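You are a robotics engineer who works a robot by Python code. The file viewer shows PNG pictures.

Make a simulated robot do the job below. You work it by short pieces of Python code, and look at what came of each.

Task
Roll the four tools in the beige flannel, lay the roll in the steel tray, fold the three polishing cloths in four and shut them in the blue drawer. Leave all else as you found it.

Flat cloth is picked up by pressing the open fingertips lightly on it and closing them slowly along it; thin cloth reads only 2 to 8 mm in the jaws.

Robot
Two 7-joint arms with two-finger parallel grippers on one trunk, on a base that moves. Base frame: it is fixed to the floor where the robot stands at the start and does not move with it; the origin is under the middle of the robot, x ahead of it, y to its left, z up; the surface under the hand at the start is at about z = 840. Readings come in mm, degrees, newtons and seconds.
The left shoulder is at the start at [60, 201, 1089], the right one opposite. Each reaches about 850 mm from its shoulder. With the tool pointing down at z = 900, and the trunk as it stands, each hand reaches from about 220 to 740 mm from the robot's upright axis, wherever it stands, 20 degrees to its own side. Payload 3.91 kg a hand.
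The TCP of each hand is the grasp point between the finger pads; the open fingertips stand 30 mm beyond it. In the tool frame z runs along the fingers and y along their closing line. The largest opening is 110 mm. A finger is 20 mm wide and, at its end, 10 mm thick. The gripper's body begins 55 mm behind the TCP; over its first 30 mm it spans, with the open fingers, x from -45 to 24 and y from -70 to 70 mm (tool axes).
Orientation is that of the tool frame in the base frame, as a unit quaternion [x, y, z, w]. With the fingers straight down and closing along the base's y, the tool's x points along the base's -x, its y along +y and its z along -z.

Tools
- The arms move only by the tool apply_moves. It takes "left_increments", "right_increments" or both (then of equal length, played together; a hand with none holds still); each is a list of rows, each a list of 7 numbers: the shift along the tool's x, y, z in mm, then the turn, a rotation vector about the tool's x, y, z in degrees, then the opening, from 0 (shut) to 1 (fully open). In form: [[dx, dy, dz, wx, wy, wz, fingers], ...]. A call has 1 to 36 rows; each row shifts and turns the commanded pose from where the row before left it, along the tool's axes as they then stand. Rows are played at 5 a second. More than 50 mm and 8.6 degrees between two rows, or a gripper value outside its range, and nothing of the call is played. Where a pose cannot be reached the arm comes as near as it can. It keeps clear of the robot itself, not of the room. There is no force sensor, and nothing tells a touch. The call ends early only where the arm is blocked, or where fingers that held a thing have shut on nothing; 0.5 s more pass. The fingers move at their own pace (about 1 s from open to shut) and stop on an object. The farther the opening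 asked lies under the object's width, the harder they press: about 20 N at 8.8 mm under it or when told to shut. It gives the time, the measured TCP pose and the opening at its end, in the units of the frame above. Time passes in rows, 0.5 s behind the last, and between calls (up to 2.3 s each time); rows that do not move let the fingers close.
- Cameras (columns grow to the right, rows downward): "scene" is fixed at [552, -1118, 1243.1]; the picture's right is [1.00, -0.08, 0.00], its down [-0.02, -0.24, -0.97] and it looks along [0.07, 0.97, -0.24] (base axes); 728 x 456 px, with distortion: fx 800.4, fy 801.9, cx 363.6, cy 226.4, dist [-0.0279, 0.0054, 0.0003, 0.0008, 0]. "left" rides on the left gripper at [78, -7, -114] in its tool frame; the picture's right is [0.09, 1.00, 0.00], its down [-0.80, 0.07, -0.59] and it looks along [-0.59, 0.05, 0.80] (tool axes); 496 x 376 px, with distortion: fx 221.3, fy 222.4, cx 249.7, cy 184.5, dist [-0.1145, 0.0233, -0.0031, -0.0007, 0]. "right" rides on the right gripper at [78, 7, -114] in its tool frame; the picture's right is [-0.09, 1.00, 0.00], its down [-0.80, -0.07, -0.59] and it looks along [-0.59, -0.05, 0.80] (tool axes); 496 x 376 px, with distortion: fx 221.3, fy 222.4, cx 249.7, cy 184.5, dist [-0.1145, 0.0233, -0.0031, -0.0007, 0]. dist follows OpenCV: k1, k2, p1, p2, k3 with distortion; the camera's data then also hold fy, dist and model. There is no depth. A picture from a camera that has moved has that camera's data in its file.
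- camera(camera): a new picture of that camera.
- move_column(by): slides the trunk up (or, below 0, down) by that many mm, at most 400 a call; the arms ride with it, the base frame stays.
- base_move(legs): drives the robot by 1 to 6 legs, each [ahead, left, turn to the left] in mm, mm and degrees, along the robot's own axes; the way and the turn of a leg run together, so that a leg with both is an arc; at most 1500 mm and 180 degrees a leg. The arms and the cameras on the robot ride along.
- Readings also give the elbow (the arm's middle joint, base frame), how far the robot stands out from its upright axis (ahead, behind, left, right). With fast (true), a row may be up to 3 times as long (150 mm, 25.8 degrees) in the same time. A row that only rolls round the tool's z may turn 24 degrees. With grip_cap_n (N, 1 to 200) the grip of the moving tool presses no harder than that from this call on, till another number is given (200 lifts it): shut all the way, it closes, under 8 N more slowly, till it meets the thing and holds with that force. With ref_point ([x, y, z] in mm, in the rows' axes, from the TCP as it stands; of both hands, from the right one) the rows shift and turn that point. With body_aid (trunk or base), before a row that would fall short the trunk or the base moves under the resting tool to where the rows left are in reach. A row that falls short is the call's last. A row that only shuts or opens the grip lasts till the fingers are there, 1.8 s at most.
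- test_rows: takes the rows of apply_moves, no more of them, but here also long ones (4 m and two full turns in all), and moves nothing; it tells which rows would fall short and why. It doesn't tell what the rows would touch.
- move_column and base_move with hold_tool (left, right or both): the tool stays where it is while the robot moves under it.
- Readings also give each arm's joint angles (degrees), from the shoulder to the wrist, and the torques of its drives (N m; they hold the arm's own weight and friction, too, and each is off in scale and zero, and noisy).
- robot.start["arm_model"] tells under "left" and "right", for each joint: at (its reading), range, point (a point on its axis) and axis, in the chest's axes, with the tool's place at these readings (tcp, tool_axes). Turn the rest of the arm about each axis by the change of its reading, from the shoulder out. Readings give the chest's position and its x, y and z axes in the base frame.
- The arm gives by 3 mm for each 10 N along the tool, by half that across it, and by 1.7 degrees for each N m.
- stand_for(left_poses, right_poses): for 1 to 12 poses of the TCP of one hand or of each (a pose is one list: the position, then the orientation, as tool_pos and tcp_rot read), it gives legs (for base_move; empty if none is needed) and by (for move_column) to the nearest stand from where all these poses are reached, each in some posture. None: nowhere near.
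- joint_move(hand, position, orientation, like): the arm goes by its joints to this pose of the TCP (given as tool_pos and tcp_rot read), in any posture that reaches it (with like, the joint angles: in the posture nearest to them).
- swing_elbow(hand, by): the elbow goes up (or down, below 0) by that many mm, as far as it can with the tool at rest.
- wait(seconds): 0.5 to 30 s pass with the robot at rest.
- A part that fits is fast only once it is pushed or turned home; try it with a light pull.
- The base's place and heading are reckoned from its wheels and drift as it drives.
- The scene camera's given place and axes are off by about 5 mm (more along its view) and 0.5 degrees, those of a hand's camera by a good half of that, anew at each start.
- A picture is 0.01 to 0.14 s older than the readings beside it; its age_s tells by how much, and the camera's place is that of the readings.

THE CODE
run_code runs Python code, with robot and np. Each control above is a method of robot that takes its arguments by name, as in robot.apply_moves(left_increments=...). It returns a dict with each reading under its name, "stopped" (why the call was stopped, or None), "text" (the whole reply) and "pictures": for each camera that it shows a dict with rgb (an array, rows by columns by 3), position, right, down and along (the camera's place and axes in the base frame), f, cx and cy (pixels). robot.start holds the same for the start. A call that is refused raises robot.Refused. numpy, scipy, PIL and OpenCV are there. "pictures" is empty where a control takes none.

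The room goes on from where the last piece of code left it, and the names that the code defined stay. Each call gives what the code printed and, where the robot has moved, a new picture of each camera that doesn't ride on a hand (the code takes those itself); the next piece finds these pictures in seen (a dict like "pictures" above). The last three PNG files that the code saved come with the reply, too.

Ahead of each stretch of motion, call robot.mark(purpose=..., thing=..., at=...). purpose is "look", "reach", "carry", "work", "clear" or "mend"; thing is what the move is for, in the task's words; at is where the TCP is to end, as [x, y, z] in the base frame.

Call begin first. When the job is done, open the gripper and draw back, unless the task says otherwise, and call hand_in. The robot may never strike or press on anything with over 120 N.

Request:
begin()

```text
The code runs in /workdir/runs/start0.
time: 0.0
left_tool_pos: [506.0, 215.9, 999.8]
left_tcp_rot: [0.0, 1.0, -0.001, 0.0]
left_width: 110.0
left_joint angles: [-4.6, 32.7, -1.7, 90.2, -22.1, 60.1, 14.8]
left_joint torques: [-5.52, -19.12, 1.56, -5.86, -0.01, 0.03, -0.05]
left_elbow: [242.0, 285.0, 1361.0]
right_tool_pos: [408.5, -179.2, 1065.4]
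right_tcp_rot: [0.0, 1.0, 0.0, 0.0]
right_width: 110.0
right_joint angles: [-9.6, 15.4, 4.7, 106.0, -22.9, 65.5, 25.0]
right_joint torques: [-3.43, -6.19, 2.62, -5.85, 0.0, 0.15, -0.04]
right_elbow: [148.0, -299.0, 1400.0]
trunk travel left (down, up): [-533.0, 57.0]
robot x, y, heading: [2.4, -2.4, -0.3]
stands out: [560.0, 290.0, 350.0, 370.0]
chest position: [2.1, -0.0, 1088.7]
chest axes: [[1.0, 0.0, -0.0019], [0.0, 1.0, 0.0], [0.0019, 0.0, 1.0]]
at 0 s; pictures: scene
```

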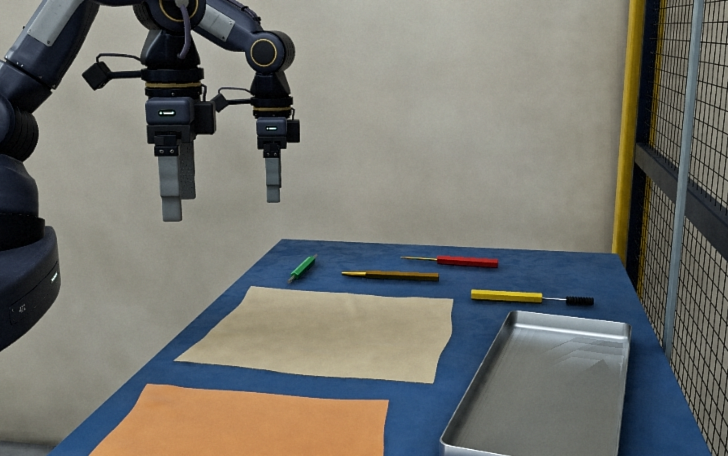

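```python
from PIL import Image
import cv2, json
print(robot.start.keys())
print(robot.start['arm_model'])
P={}
for c in ['scene','left','right']:
    r=robot.camera(camera=c)
    p=r['pictures'][c]; P[c]=p
    print(c,{k:v for k,v in p.items() if k!='rgb'})
    Image.fromarray(p['rgb']).resize((p['rgb'].shape[1]*2,p['rgb'].shape[0]*2),Image.LANCZOS).save(c+'.png')
print(r['text'])
```

```text
dict_keys(['stopped', 'text', 'time', 'left_tool_pos', 'left_tcp_rot', 'left_width', 'left_joint angles', 'left_joint torques', 'left_elbow', 'right_tool_pos', 'right_tcp_rot', 'right_width', 'right_joint angles', 'right_joint torques', 'right_elbow', 'trunk travel left (down, up)', 'robot x, y, heading', 'stands out', 'chest position', 'chest axes', 'pictures', 'arm_model'])
{'left': {'at': [-4.61, 32.69, -1.72, 90.22, -22.13, 60.06, 14.82], 'range': [[-129.0, 129.0], [-84.0, 118.0], [-147.0, 147.0], [2.0, 152.0], [-164.0, 164.0], [-115.0, 115.0], [-172.0, 172.0]], 'point': [[58.2, 146.2, -150.8], [57.9, 201.4, 0.3], [112.4, 226.5, 82.1], [239.4, 285.1, 272.9], [323.2, 263.0, 223.4], [501.4, 216.0, 118.3], [501.7, 216.0, 48.3]], 'axis': [[-0.0018, 0.3429, 0.9394], [0.081, 0.9363, -0.3416], [-0.5368, -0.2478, -0.8065], [0.0558, 0.9434, -0.327], [-0.8398, 0.2215, 0.4958], [0.2552, 0.9669, 0.0002], [-0.0038, 0.0008, 1.0]], 'slides': [False, False, False, False, False, False, False], 'tcp': [502.2, 215.8, -86.7], 'tool_axes': [[-1.0, -0.0007, -0.0038], [-0.0007, 1.0, -0.0008], [0.0038, -0.0008, -1.0]]}, 'right': {'at': [-9.57, 15.37, 4.72, 105.99, -22.85, 65.5, 25.02], 'range': [[-129.0, 129.0], [-84.0, 118.0], [-147.0, 147.0], [2.0, 152.0], [-164.0, 164.0], [-115.0, 115.0], [-172.0, 172.0]], 'point': [[58.2, -146.3, -150.9], [57.9, -201.4, 0.3], [84.3, -230.8, 93.8], [145.7, -299.2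, 311.8], [228.2, -260.8, 270.7], [403.6, -179.3, 183.5], [403.9, -179.3, 113.5]], 'axis': [[0.0018, 0.3429, -0.9394], [-0.1669, 0.9263, 0.3378], [0.2597, -0.2893, 0.9214], [-0.2447, 0.9033, 0.3525], [0.8265, 0.3844, -0.4112], [-0.4223, 0.9064, -0.0016], [0.0041, 0.0002, -1.0]], 'slides': [False, False, False, False, False, False, False], 'tcp': [404.4, -179.2, -21.5], 'tool_axes': [[-1.0, 0.0007, -0.0041], [0.0007, 1.0, 0.0002], [0.0041, 0.0002, -1.0]]}}
scene {'position': array([  552. , -1118. ,  1243.1]), 'right': array([ 0.997 , -0.0771,  0.    ]), 'down': array([-0.0182, -0.2357, -0.9716]), 'along': array([ 0.0749,  0.9688, -0.2364]), 'f': 800.4, 'cx': 363.6, 'cy': 226.4, 'fy': 801.9, 'dist': array([-0.0279,  0.0054,  0.0003,  0.0008,  0.    ]), 'model': 'radial', 'age_s': 0.03}
left {'position': array([ 427.7,  210. , 1114.3]), 'right': array([-8.94e-02,  9.96e-01, -8.00e-04]), 'down': array([0.8004, 0.0723, 0.5951]), 'along': array([ 0.5928,  0.0526, -0.8036]), 'f': 221.3, 'cx': 249.7, 'cy': 184.5, 'fy': 222.4, 'dist': array([-0.1145,  0.0233, -0.0031, -0.0007,  0.    ]), 'model': 'radial', 'age_s': 0.051}
right {'position': array([ 330.4, -172.8, 1178.9]), 'right': array([8.780e-02, 9.962e-01, 4.000e-04]), 'down': array([ 0.8005, -0.0708,  0.5952]), 'along': array([ 0.593 , -0.0519, -0.8036]), 'f': 221.3, 'cx': 249.7, 'cy': 184.5, 'fy': 222.4, 'dist': array([-0.1145,  0.0233, -0.0031, -0.0007,  0.    ]), 'model': 'radial', 'age_s': 0.037}
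taken
at 0 s; pictures: scene.png, left.png, right.png
```

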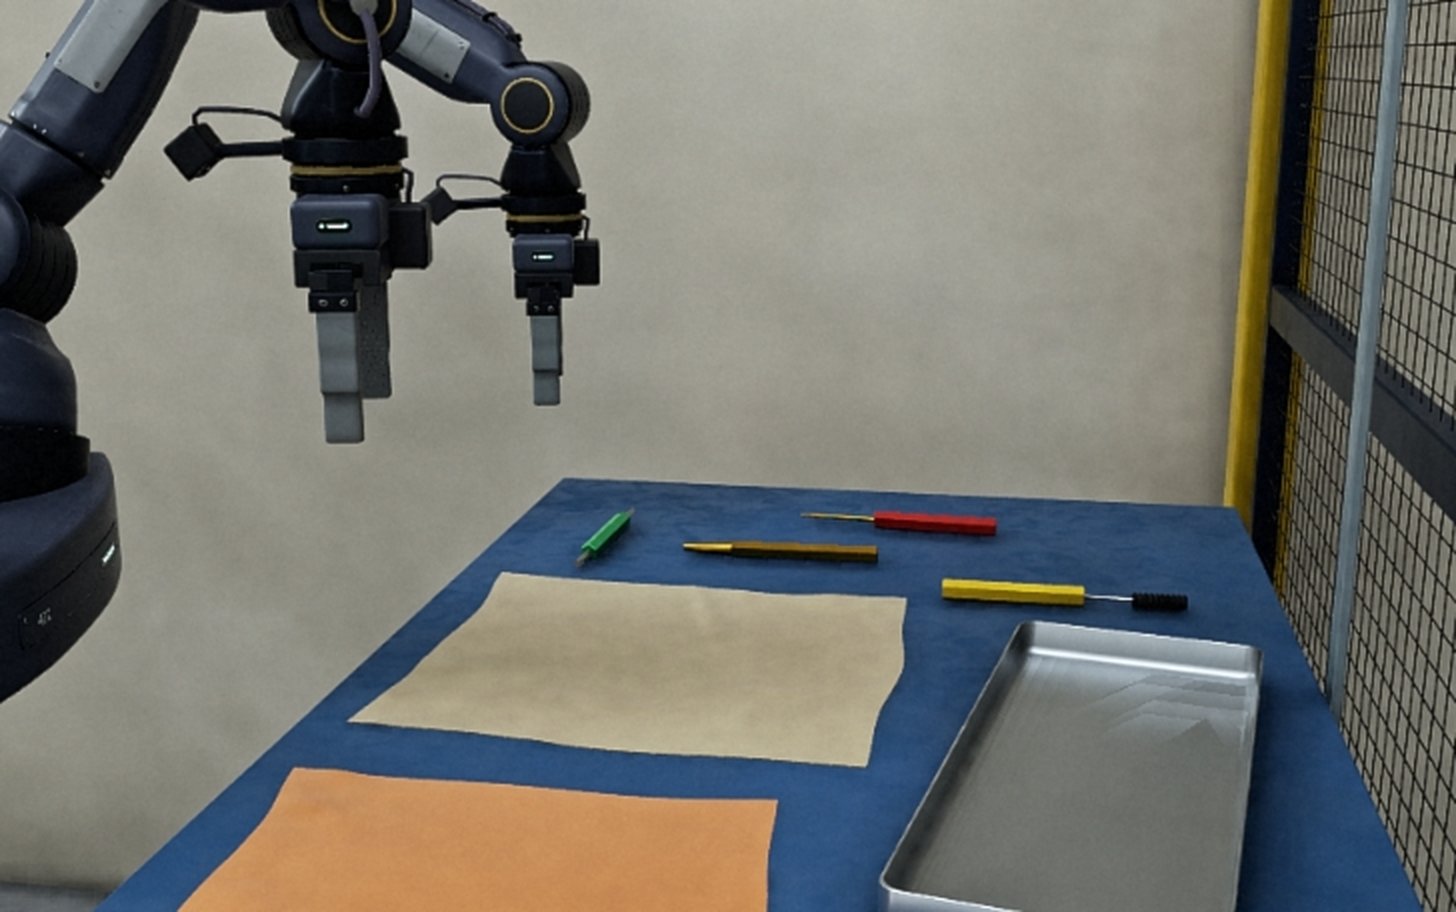

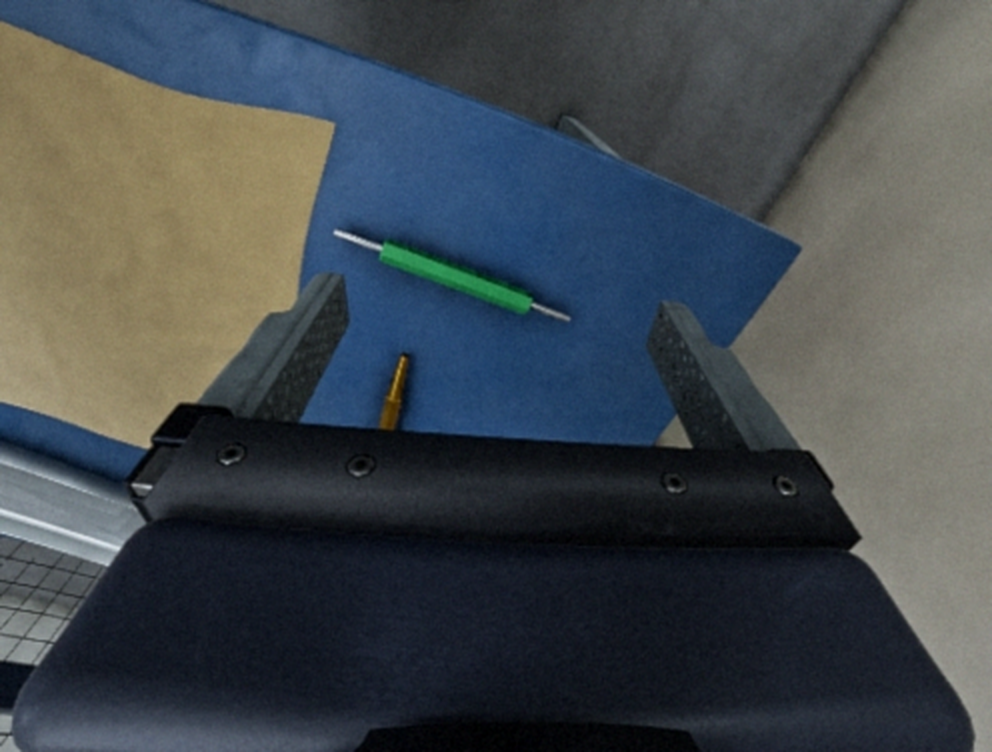

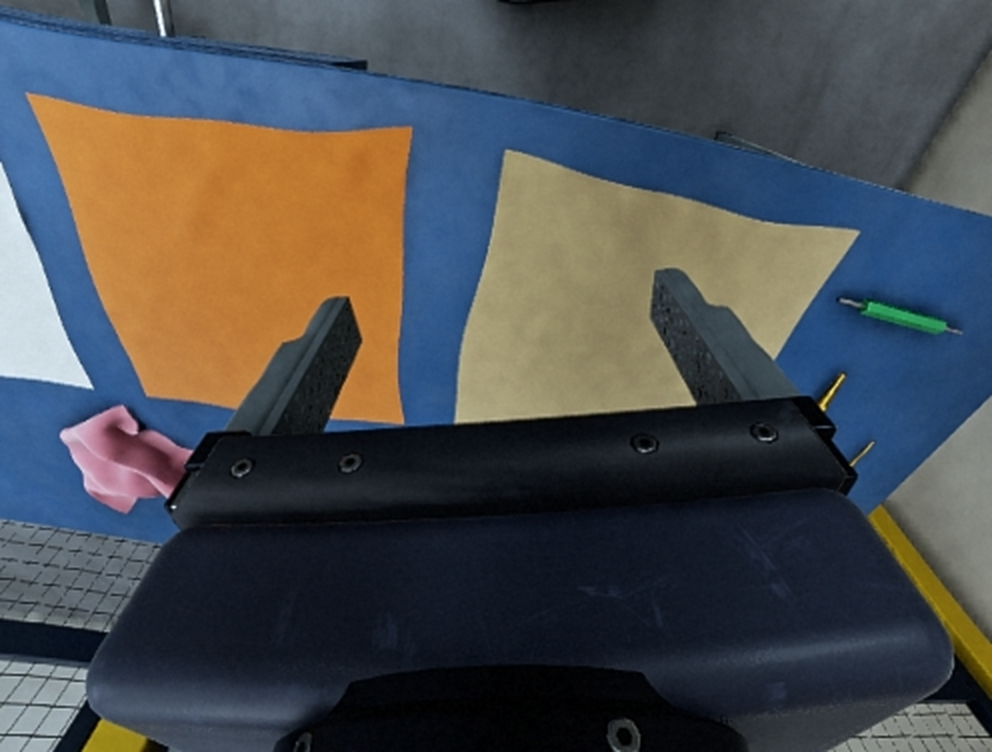

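```python
from scipy.spatial.transform import Rotation as Rot
from PIL import ImageDraw
def Kof(p): return np.array([[p['f'],0,p['cx']],[0,p['fy'],p['cy']],[0,0,1.]])
def Rof(p):
    M=np.array([p['right'],p['down'],p['along']],float)
    u,s,vt=np.linalg.svd(M); return u@vt
def proj(p,X):
    X=np.asarray(X,float).reshape(-1,3)
    c=(X-p['position'])@Rof(p).T
    x=c[:,0]/c[:,2]; y=c[:,1]/c[:,2]
    k1,k2,p1,p2,k3=p['dist']
    r2=x*x+y*y
    f=1+k1*r2+k2*r2*r2+k3*r2**3
    xd=x*f+2*p1*x*y+p2*(r2+2*x*x); yd=y*f+p1*(r2+2*y*y)+2*p2*x*y
    uv=np.stack([p['f']*xd+p['cx'],p['fy']*yd+p['cy']],1)
    uv[(c[:,2]<=1)|(r2>4.5)]=-1e4
    return uv
def ray(p,uv):
    uv=np.asarray(uv,float).reshape(-1,1,2)
    n=cv2.undistortPointsIter(uv,Kof(p),np.array(p['dist'],float),None,None,(3,100,1e-9)).reshape(-1,2)
    d=np.c_[n,np.ones(len(n))]@Rof(p)
    return d/np.linalg.norm(d,axis=1,keepdims=True)
def bp(p,uv,z):
    d=ray(p,uv); t=(z-p['position'][2])/d[:,2]
    return p['position']+d*t[:,None]
def tri(obs):
    A=np.zeros((3,3));b=np.zeros(3)
    for p,uv in obs:
        d=ray(p,uv)[0]; M=np.eye(3)-np.outer(d,d); A+=M; b+=M@p['position']
    X=np.linalg.solve(A,b)
    return X,[np.round(proj(p,X)[0]-np.array(uv),1) for p,uv in obs]
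def top(p,z,xr,yr,s=1.0,grid=50,name=None):
    # image: up = +x, left = +y
    xs=np.arange(xr[1],xr[0],-1/s); ys=np.arange(yr[1],yr[0],-1/s)
    Y,X=np.meshgrid(ys,xs)
    uv=proj(p,np.stack([X.ravel(),Y.ravel(),np.full(X.size,z)],1)).astype(np.float32)
    im=cv2.remap(p['rgb'],uv[:,0].reshape(X.shape),uv[:,1].reshape(X.shape),cv2.INTER_CUBIC)
    I=Image.fromarray(im); D=ImageDraw.Draw(I,'RGBA')
    if grid:
        for x in range(int(np.ceil(xr[0]/grid))*grid,int(xr[1]),grid):
            v=(xr[1]-x)*s; D.line([(0,v),(I.size[0],v)],fill=(255,255,255,60)); D.text((2,v),str(x),fill=(255,255,0))
        for y in range(int(np.ceil(yr[0]/grid))*grid,int(yr[1]),grid):
            u=(yr[1]-y)*s; D.line([(u,0),(u,I.size[1])],fill=(255,255,255,60)); D.text((u+1,2),str(y),fill=(255,255,0))
    if name: I.save(name)
    return I
def show(p,name,k=2,box=None):
    I=Image.fromarray(p['rgb'])
    if box: I=I.crop(box)
    I.resize((int(I.size[0]*k),int(I.size[1]*k)),Image.LANCZOS).save(name)
S0,L0,R0=P['scene'],P['left'],P['right']
print(tri([(S0,(250.3,286.2)),(L0,(167,61)),(R0,(429.5,116))]))
print(tri([(S0,(174,360.3)),(R0,(252.5,74.5))]))
print(tri([(S0,(146.5,384)),(R0,(205.7,63.3))]))
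print(tri([(S0,(388.5,400)),(R0,(202,211.5))]))
print(tri([(S0,(282,239)),(L0,(400.5,123))]))
top(S0,840,(200,1000),(-700,700),1,name='a.png')
top(R0,840,(150,1000),(-1000,500),1,name='b.png')
top(L0,840,(200,1000),(-700,700),1,name='c.png')
```

```text
(array([465.9663721 , 118.31808498, 843.23487266]), [array([0.7, 1.7]), array([-1.9, -0.3]), array([ 2.4, -0.1])])
(array([ 387.47764972, -173.67258129,  845.41415998]), [array([-0.1,  0. ]), array([0. , 0.1])])
(array([ 366.01973114, -236.88808601,  843.4765385 ]), [array([ 0.8, -0.1]), array([-0.3, -0.7])])
(array([ 641.88201592, -300.26647162,  842.55834221]), [array([-1.1,  1. ]), array([0.2, 0.8])])
(array([508.85150442, 417.26576065, 845.77640592]), [array([-0.2,  0.1]), array([-0. ,  0.4])])
at 0 s; pictures: a.png, b.png, c.png
```

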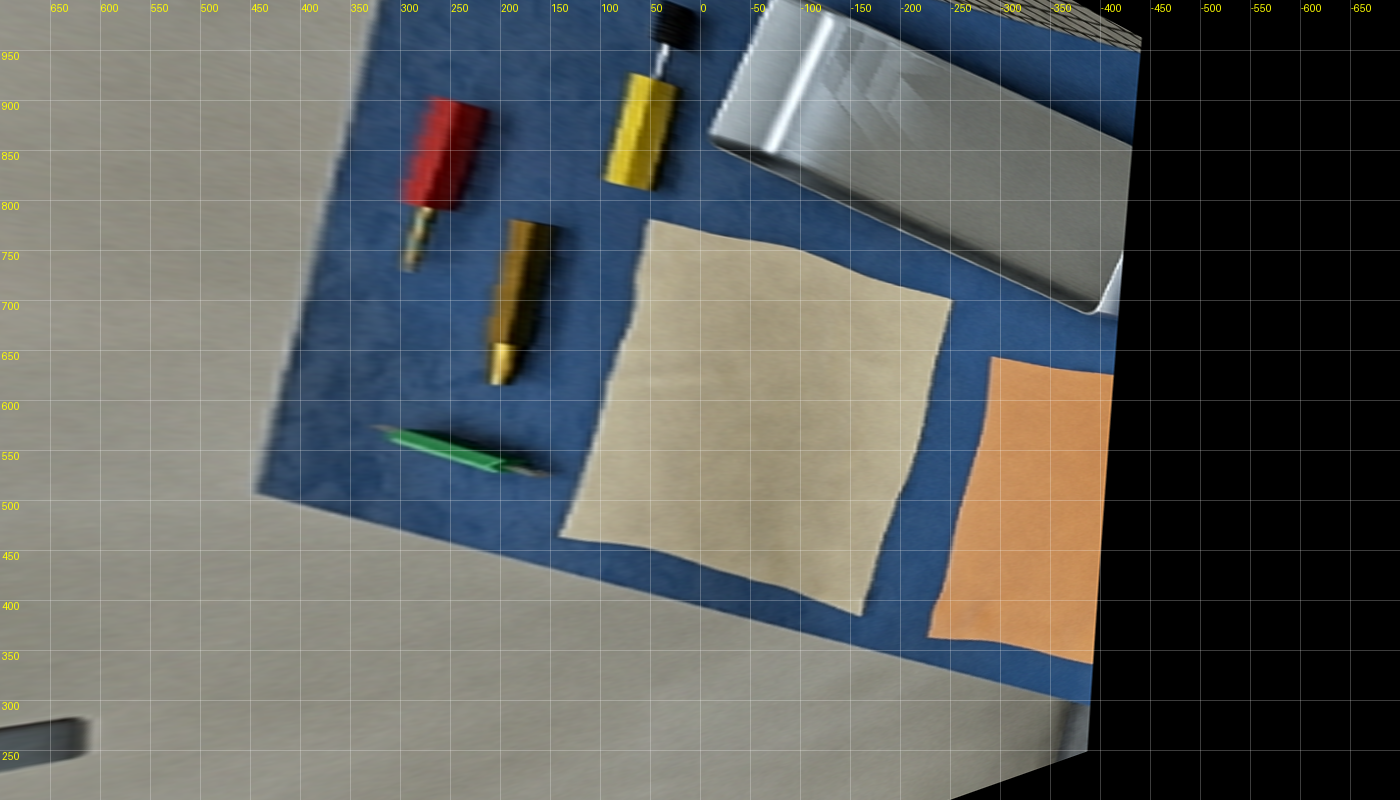

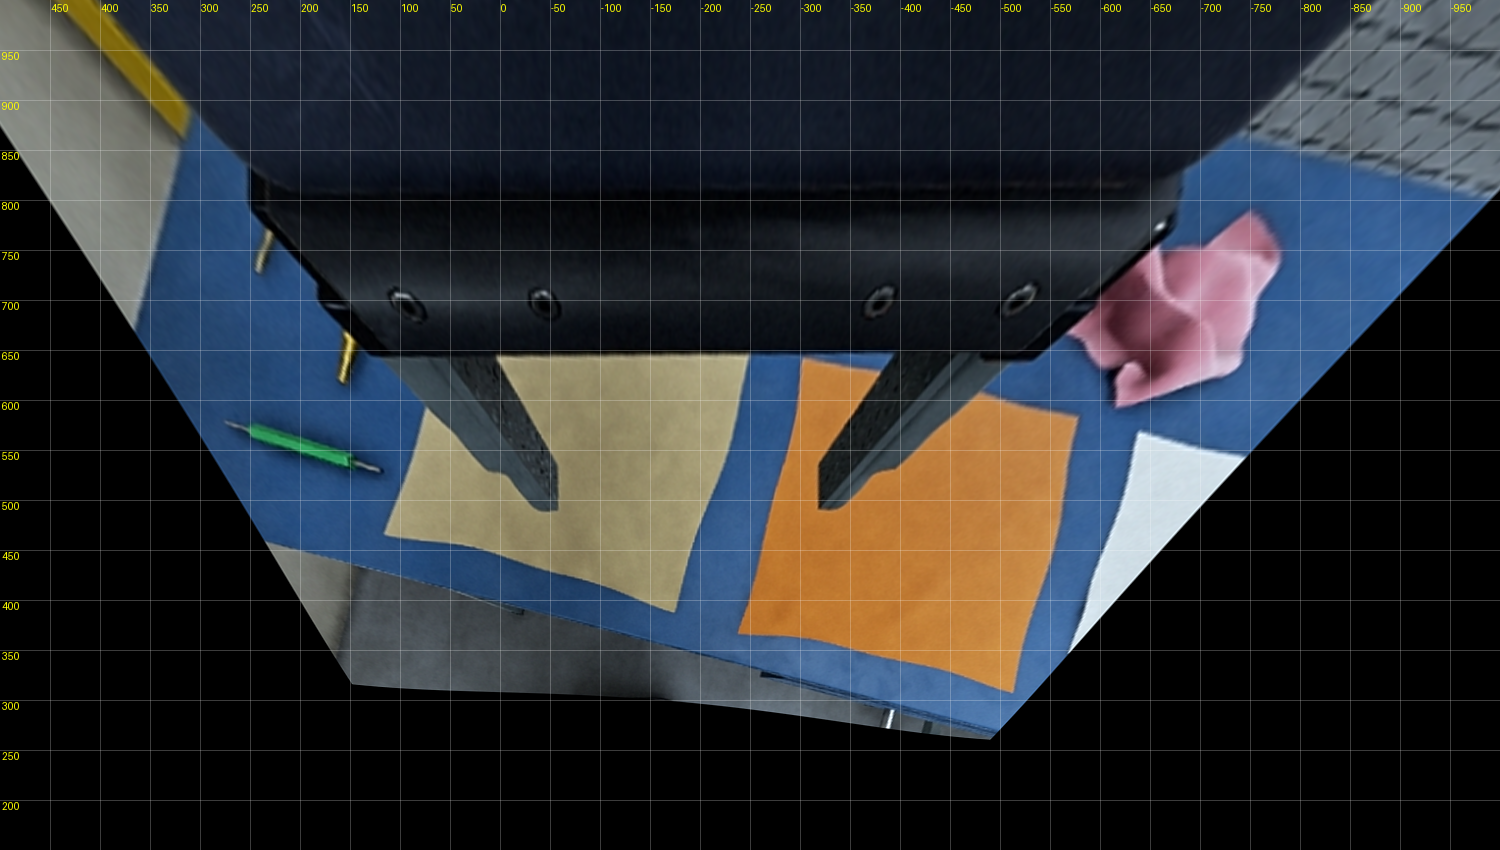

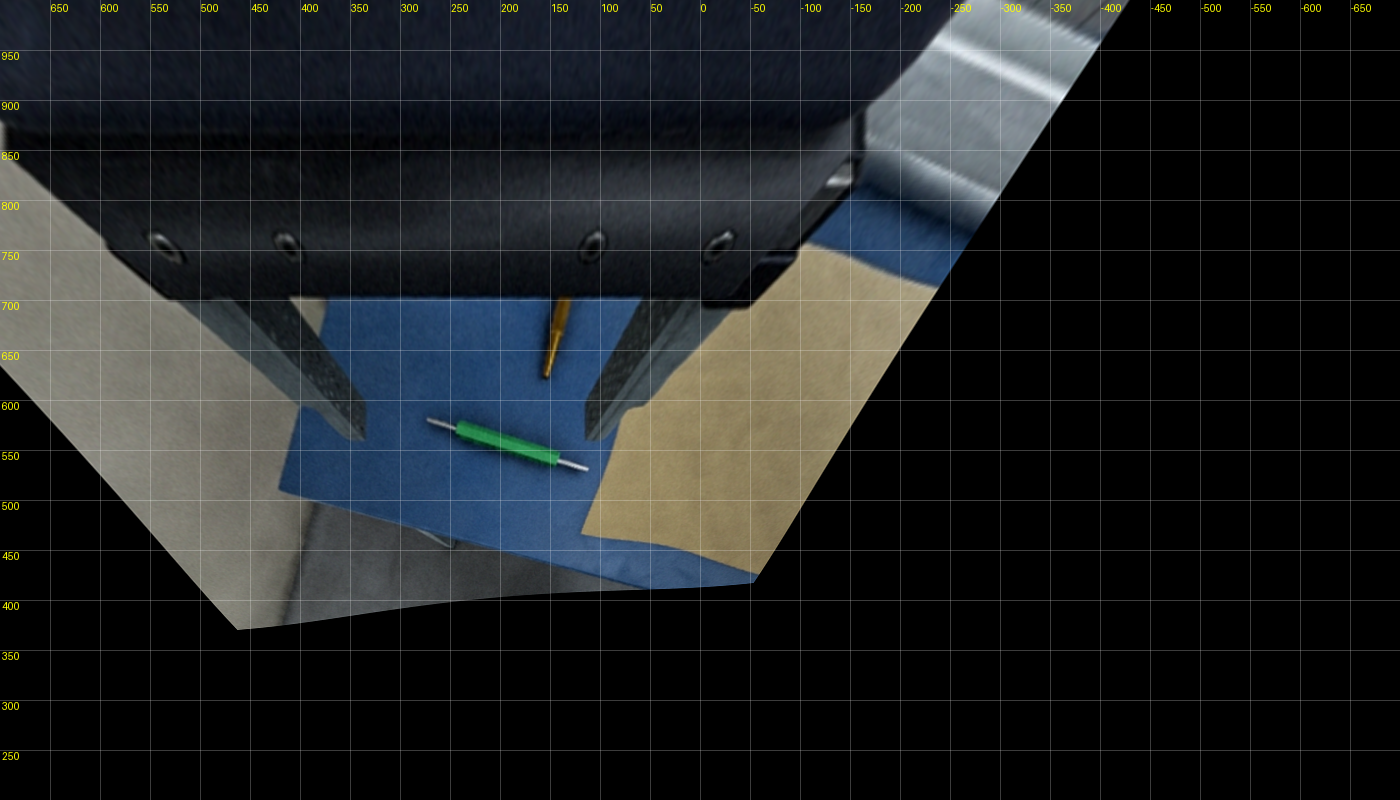

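```python
show(S0,'a.png',4,(270,235,620,325))
show(R0,'b.png',5,(0,0,320,60))
show(R0,'c.png',7,(0,180,130,280))
for z in (0,200,300,400): print(z,bp(R0,[(250,1),(275,2),(298,1)],z).round())
for z in (800,760): print(z,bp(R0,[(78,0),(83,18),(183,31),(50,0),(52,10)],z).round())
print(bp(L0,[(283,58)],0),bp(R0,[(359,66)],0), tri([(L0,(281,58)),(R0,(359,66))]))
print(bp(L0,[(400.5,123),(100,0),(250,55)],844),bp(R0,[(0,13),(495,109),(250,48)],844))
```

```text
0 [[ 229. -162.    0.]
 [ 241.  -54.    0.]
 [ 244.   45.    0.]]
200 [[ 246. -163.  200.]
 [ 256.  -74.  200.]
 [ 258.    8.  200.]]
300 [[ 255. -164.  300.]
 [ 264.  -84.  300.]
 [ 266.  -10.  300.]]
400 [[ 263. -165.  400.]
 [ 271.  -94.  400.]
 [ 273.  -29.  400.]]
800 [[ 266. -413.  800.]
 [ 287. -416.  800.]
 [ 324. -270.  800.]
 [ 260. -454.  800.]
 [ 271. -458.  800.]]
760 [[ 259. -438.  760.]
 [ 282. -441.  760.]
 [ 324. -281.  760.]
 [ 253. -484.  760.]
 [ 265. -488.  760.]]
[[531.5801058  370.00210571   0.        ]] [[525.3964726  355.33720073   0.        ]] (array([531.79712796, 364.52369938, -21.74427562]), [array([ 0.2, -0.6]), array([-0.2,  0.6])])
[[508.91920078 418.45190071 844.        ]
 [411.53513312  56.3648739  844.        ]
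 [453.46817624 212.49092689 844.        ]] [[ 273.33159244 -496.61851763  844.        ]
 [ 459.58711734  231.33144241  844.        ]
 [ 353.92187354 -174.24710821  844.        ]]
at 0 s; pictures: a.png, b.png, c.png
```

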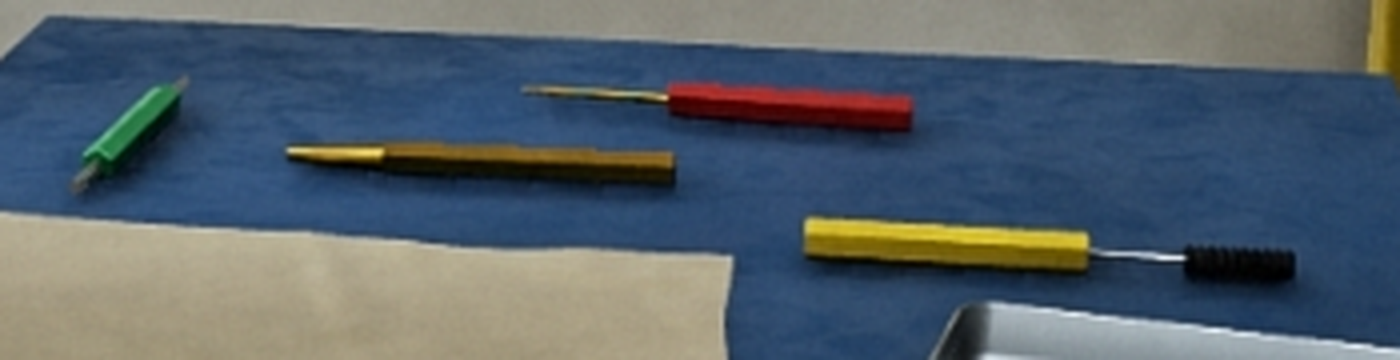

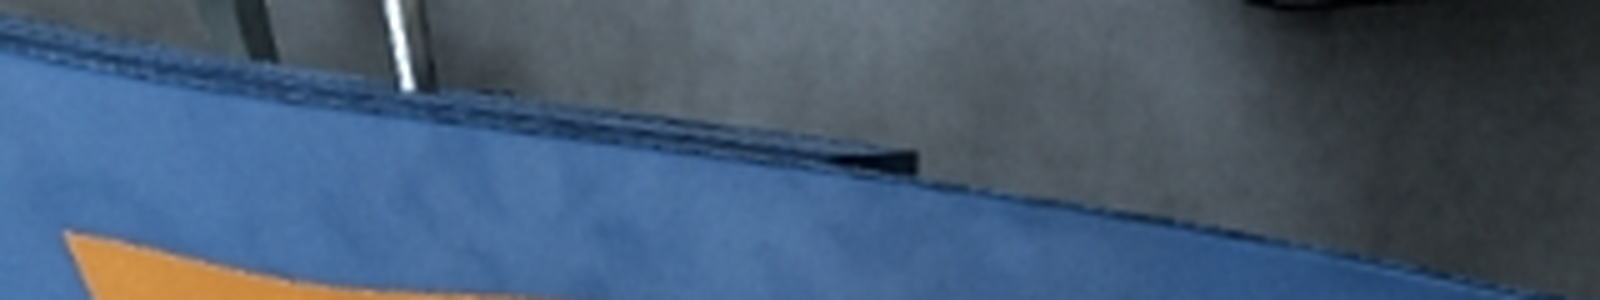

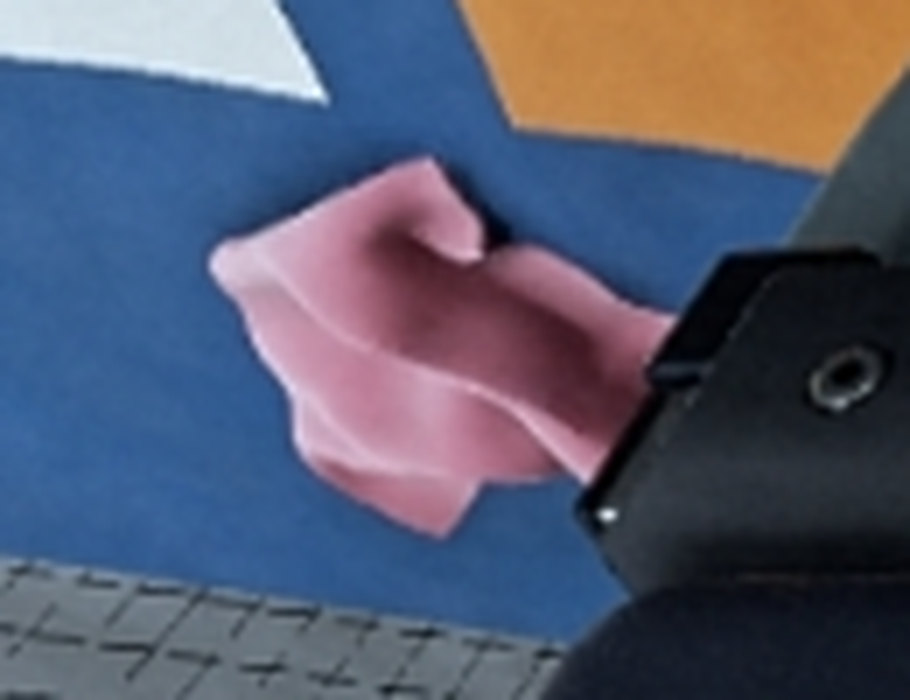

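```python
TH=np.radians(-14.46)
RT=Rot.from_rotvec([0,0,TH]).as_matrix()   # table axes in base frame
def B(x): return RT@np.asarray(x,float)
def T(x): return RT.T@np.asarray(x,float)
def picT(p):
    q=dict(p)
    for k in ('position','right','down','along'): q[k]=T(p[k])
    return q
PICS=[]
def cam(c):
    r=robot.camera(camera=c); global last; 
    q=picT(r['pictures'][c]); q['name']=c; PICS.append(q); return q
RD=np.diag([-1.,1,-1])
def ori(yaw=0,pitch=0,roll=0):
    # pitch>0: fingers point to +u ; roll>0: fingers point to +v
    return Rot.from_rotvec([np.radians(roll),0,0]).as_matrix()@Rot.from_rotvec([0,-np.radians(pitch),0]).as_matrix()@Rot.from_rotvec([0,0,np.radians(yaw)]).as_matrix()@RD
last=robot.start
def meas(h,r=None):
    r=r or last
    return T(r[h+'_tool_pos']), RT.T@Rot.from_quat(r[h+'_tcp_rot']).as_matrix()
def basepose(r=None):
    r=r or last
    x,y,a=r['robot x, y, heading']; p=T([x,y,0]); return np.array([p[0],p[1],a-np.degrees(TH)])
CMD={}
def sync(hs=('left','right')):
    for h in hs:
        p,R=meas(h); g=CMD[h][2] if h in CMD else 1.0
        CMD[h]=[p,R,g]
sync()
def status():
    print('t',last['time'],'base',basepose().round(1),'chest z',last['chest position'][2],'stopped',last['stopped'])
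    for h in ('left','right'):
        p,R=meas(h); e=Rot.from_matrix(R@CMD[h][1].T).as_rotvec(degrees=True)
        print(h,'tcp',p.round(1),'tip',(p+30*R[:,2]).round(1),'err',(p-CMD[h][0]).round(1),e.round(1),'w',last[h+'_width'],'q',last[h+'_joint angles'],'tq',last[h+'_joint torques'])
def leg_to(u,v,a=0):
    b=basepose(); th=np.radians(a-b[2]); c,s=np.cos(np.radians(b[2])),np.sin(np.radians(b[2]))
    d=np.array([[c,s],[-s,c]])@(np.array([u,v])-b[:2])
    if abs(th)>1e-4:
        V=np.array([[np.sin(th),-(1-np.cos(th))],[1-np.cos(th),np.sin(th)]])/th; d=np.linalg.solve(V,d)
    return [float(d[0]),float(d[1]),float(np.degrees(th))]
def mark(purpose,thing,at): robot.mark(purpose=purpose,thing=thing,at=[float(round(x,1)) for x in B(at)])
S0,L0,R0=[picT(P[c]) for c in ('scene','left','right')]
lg=leg_to(125,60); print(lg)
mark('reach','the four tools',[631,276,1000])
last=robot.base_move(legs=[lg]); print(last['text']); sync(); status()
L1=cam('left');R1=cam('right');S1=cam('scene')
top(L1,850,(380,950),(-50,600),2,name='a.png')
show(L1,'b.png');show(R1,'c.png')
```

```text
[129.08203505180657, 46.32525923906594, -14.16]
time: 1.7
left_tool_pos: [679.1, 114.7, 999.6]
left_tcp_rot: [0.124, 0.992, -0.001, -0.001]
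left_width: 110.0
left_joint angles: [-4.6, 32.7, -1.7, 90.1, -22.1, 60.2, 14.8]
left_joint torques: [-5.46, -20.24, 1.57, -5.4, 0.01, 0.02, -0.08]
left_elbow: [440.0, 247.0, 1361.0]
right_tool_pos: [487.7, -244.5, 1065.2]
right_tcp_rot: [0.124, 0.992, 0.0, -0.001]
right_width: 110.0
right_joint angles: [-9.6, 15.5, 4.7, 105.9, -22.8, 65.6, 25.0]
right_joint torques: [-3.43, -6.76, 2.59, -5.57, 0.04, 0.22, -0.01]
right_elbow: [206.0, -297.0, 1400.0]
trunk travel left (down, up): [-533.0, 57.0]
robot x, y, heading: [138.9, 27.9, -14.0]
stands out: [560.0, 290.0, 350.0, 370.0]
chest position: [137.5, 29.1, 1088.6]
chest axes: [[0.9694, -0.2455, -0.0024], [0.2455, 0.9694, -0.0001], [0.0023, -0.0005, 1.0]]
t 1.7 base [127.5  61.7   0.5] chest z 1088.6 stopped None
left tcp [628.9 280.6 999.6] tip [628.9 280.6 969.6] err [0. 0. 0.] [0. 0. 0.] w 110.0 q [-4.6, 32.7, -1.7, 90.1, -22.1, 60.2, 14.8] tq [-5.46, -20.24, 1.57, -5.4, 0.01, 0.02, -0.08]
right tcp [ 533.3 -115.  1065.2] tip [ 533.2 -115.  1035.2] err [0. 0. 0.] [0. 0. 0.] w 110.0 q [-9.6, 15.5, 4.7, 105.9, -22.8, 65.6, 25.0] tq [-3.43, -6.76, 2.59, -5.57, 0.04, 0.22, -0.01]
at 2 s; pictures: scene, a.png, b.png, c.png
```

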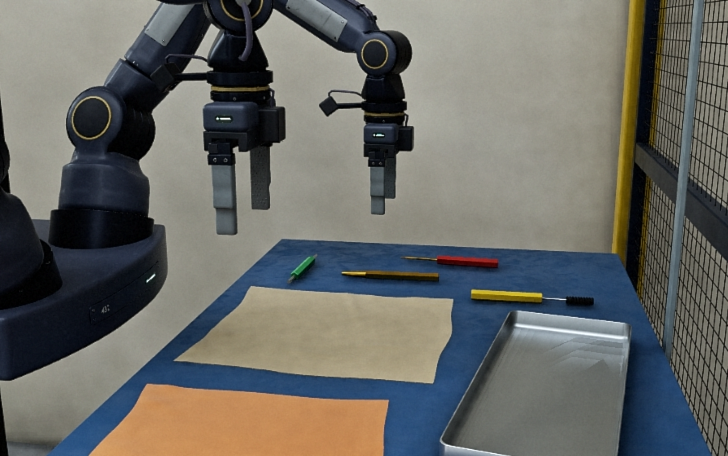

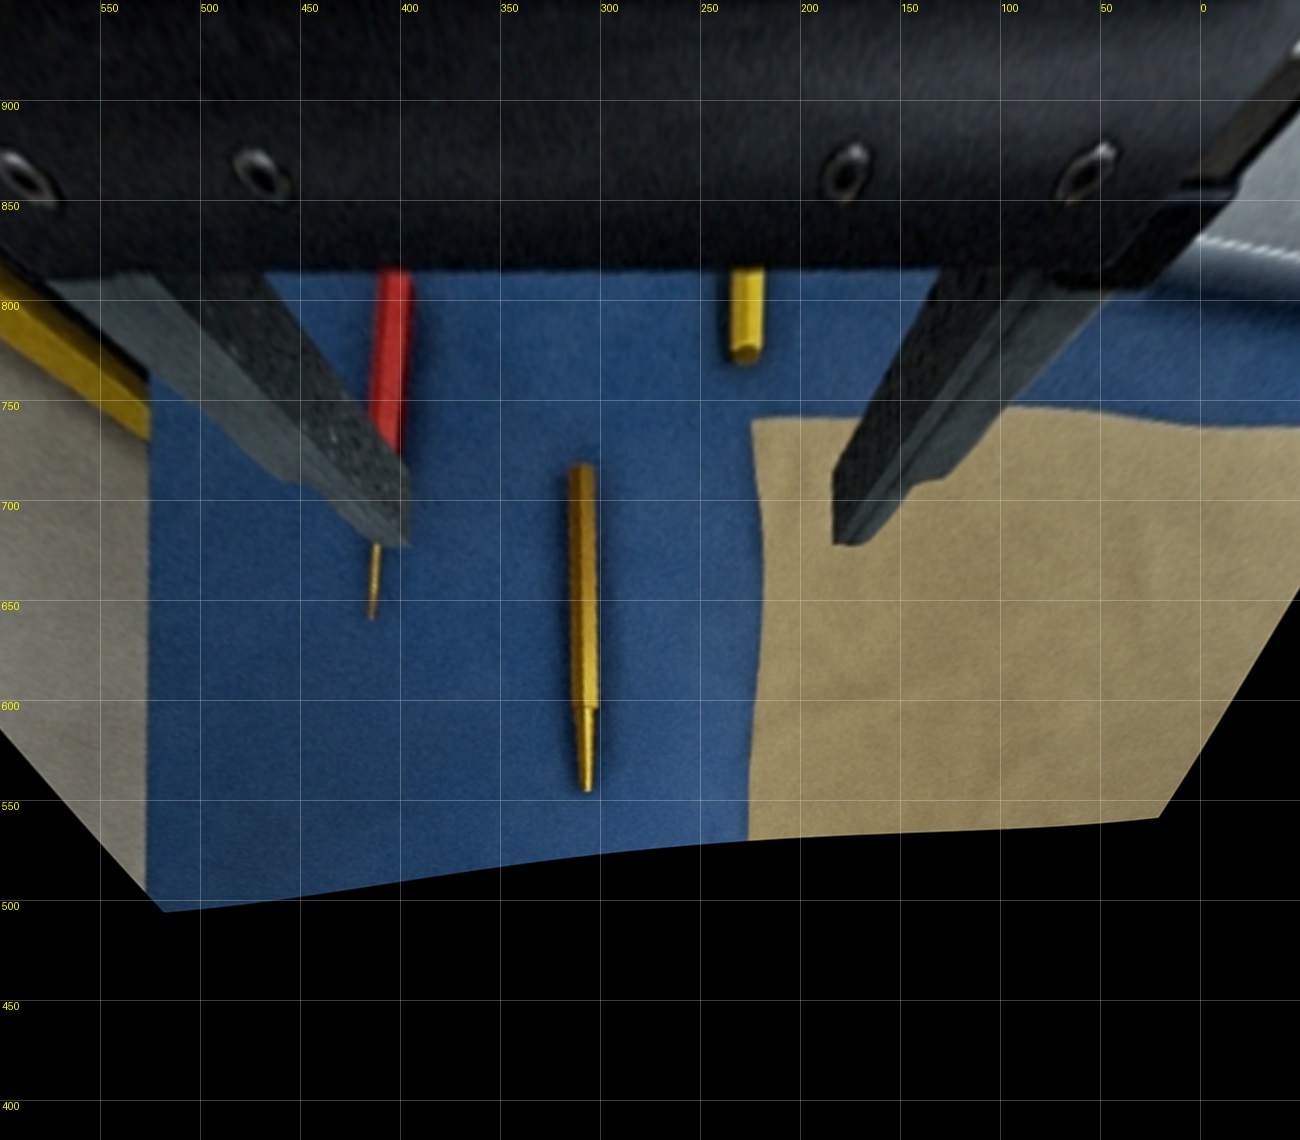

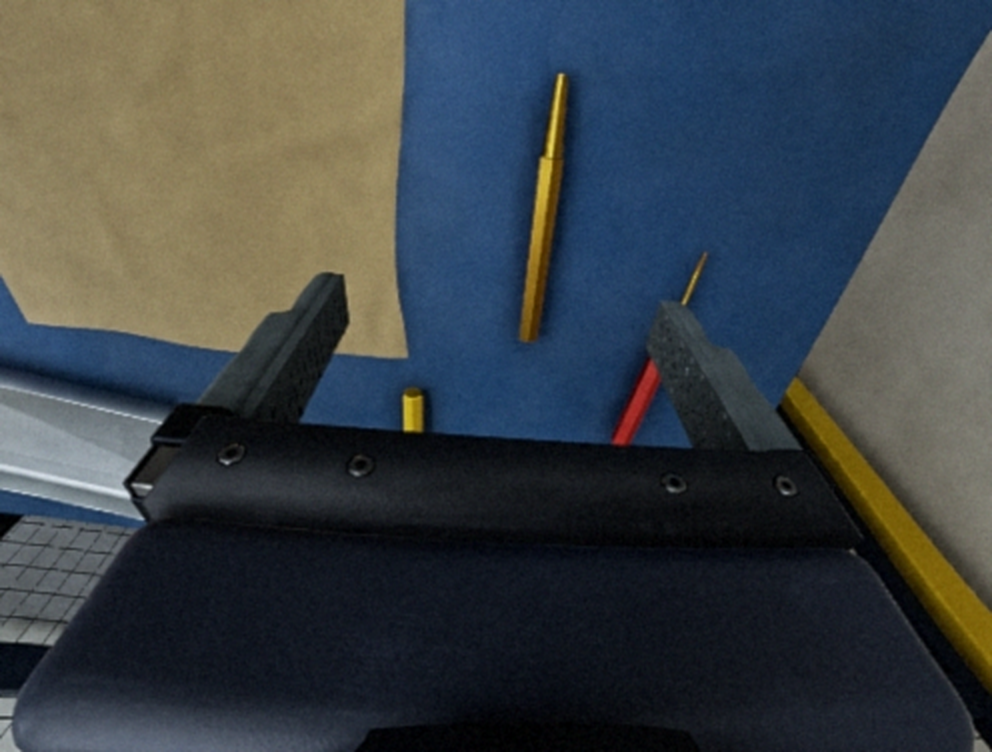

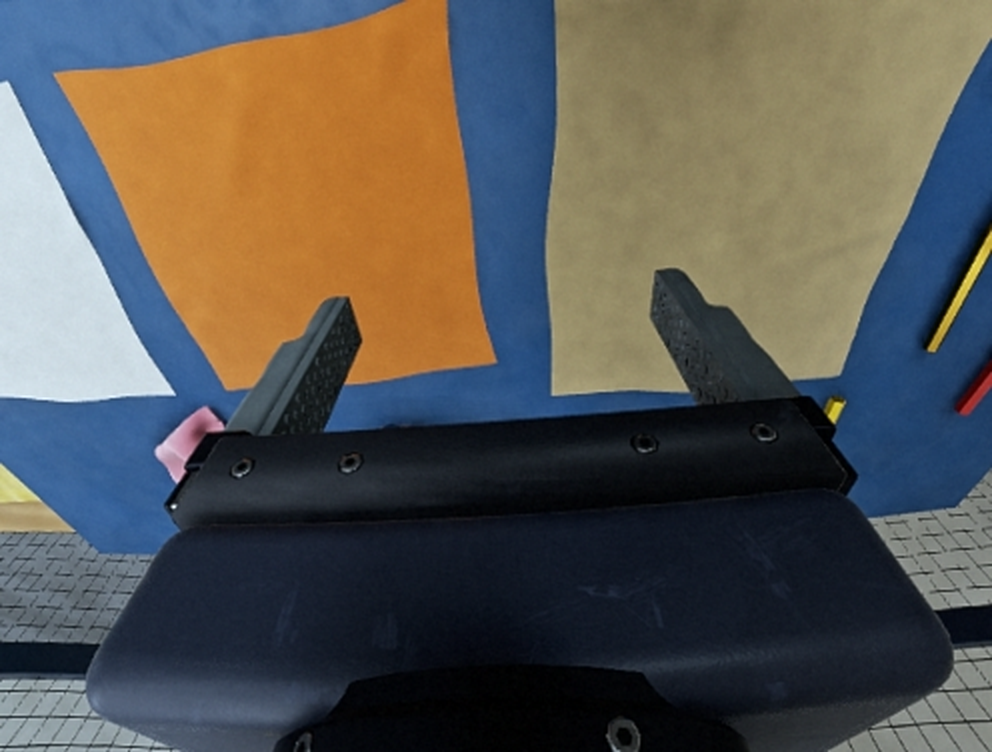

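```python
np.set_printoptions(suppress=True,precision=1,linewidth=160)
def h2(x,y): return ((x+.5)/2-.5,(y+.5)/2-.5)
print('fl far-left',tri([(L1,h2(408,358)),(R1,h2(843,376))]),tri([(L1,h2(408,358)),(R1,h2(843,376)),(S0,h2(907,598))]))
print('fl far-right',tri([(L1,h2(25,322)),(R1,h2(551,395))]),tri([(L1,h2(25,322)),(R1,h2(551,395)),(S0,h2(866,767))]))
print('fl near-left',tri([(L0,h2(335,122)),(R0,h2(860,232))]))
print('or far-left',tri([(R0,h2(405,424)),(R1,h2(497,363))]))
print('or near-right',tri([(R0,h2(26,93)),(R1,h2(54,73))]))
print('brass tip',tri([(L1,h2(562,74)),(L0,h2(404,354)),(R0,h2(843,374))]))
print('brass end',tri([(L1,h2(528,340)),(R1,h2(931,350))]))
print('red tip',tri([(L1,h2(706,253)),(R0,h2(873,442)),(S0,h2(803,515))]))
print('green',tri([(L0,h2(334,232)),(R0,h2(838,299))]),tri([(L0,h2(570,319)),(R0,h2(962,333))]))
top(R1,843,(350,1100),(-1400,550),0.75,name='a.png',grid=100)
top(S0,851,(380,1080),(-300,550),1.5,name='b.png')
top(L0,850,(380,680),(100,550),3,name='c.png')
```

```text
fl far-left (array([744.8, 223.4, 841.4]), [array([ 0.2, -1. ]), array([-0. ,  0.8])]) (array([744.4, 223.5, 844.1]), [array([-0.1, -0.2]), array([0.8, 1.4]), array([-1.1,  1.6])])
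fl far-right (array([737.6, -82. , 845.2]), [array([ 0.2, -0.8]), array([-0. ,  0.7])]) (array([739.9, -82.1, 844.5]), [array([1.2, 0.2]), array([-0.1,  1.4]), array([-2.5,  0.8])])
fl near-left (array([422.7, 231.7, 837.7]), [array([-0.1,  0.5]), array([ 0.1, -0.3])])
or far-left (array([ 696.2, -131.1,  841.2]), [array([-0.2, -0.1]), array([0.3, 0.1])])
or near-right (array([ 425.7, -416.9,  841.9]), [array([0.1, 0. ]), array([-0.1, -0. ])])
brass tip (array([557.1, 305.5, 845.2]), [array([-2.2,  2.1]), array([ 0.7, -1.5]), array([1.2, 0.4])])
brass end (array([718.8, 310.9, 843.6]), [array([ 0.3, -1.3]), array([-0.1,  0.9])])
red tip (array([640.8, 412.3, 850.5]), [array([-1.8, -0.2]), array([2.2, 1.5]), array([-0.3,  2.1])])
green (array([482.5, 242.9, 845.4]), [array([ 0.2, -1. ]), array([-0.2,  0.7])]) (array([491.9, 409.1, 842.2]), [array([ 0.2, -0.9]), array([-0.1,  0.6])])
at 2 s; pictures: a.png, b.png, c.png
```

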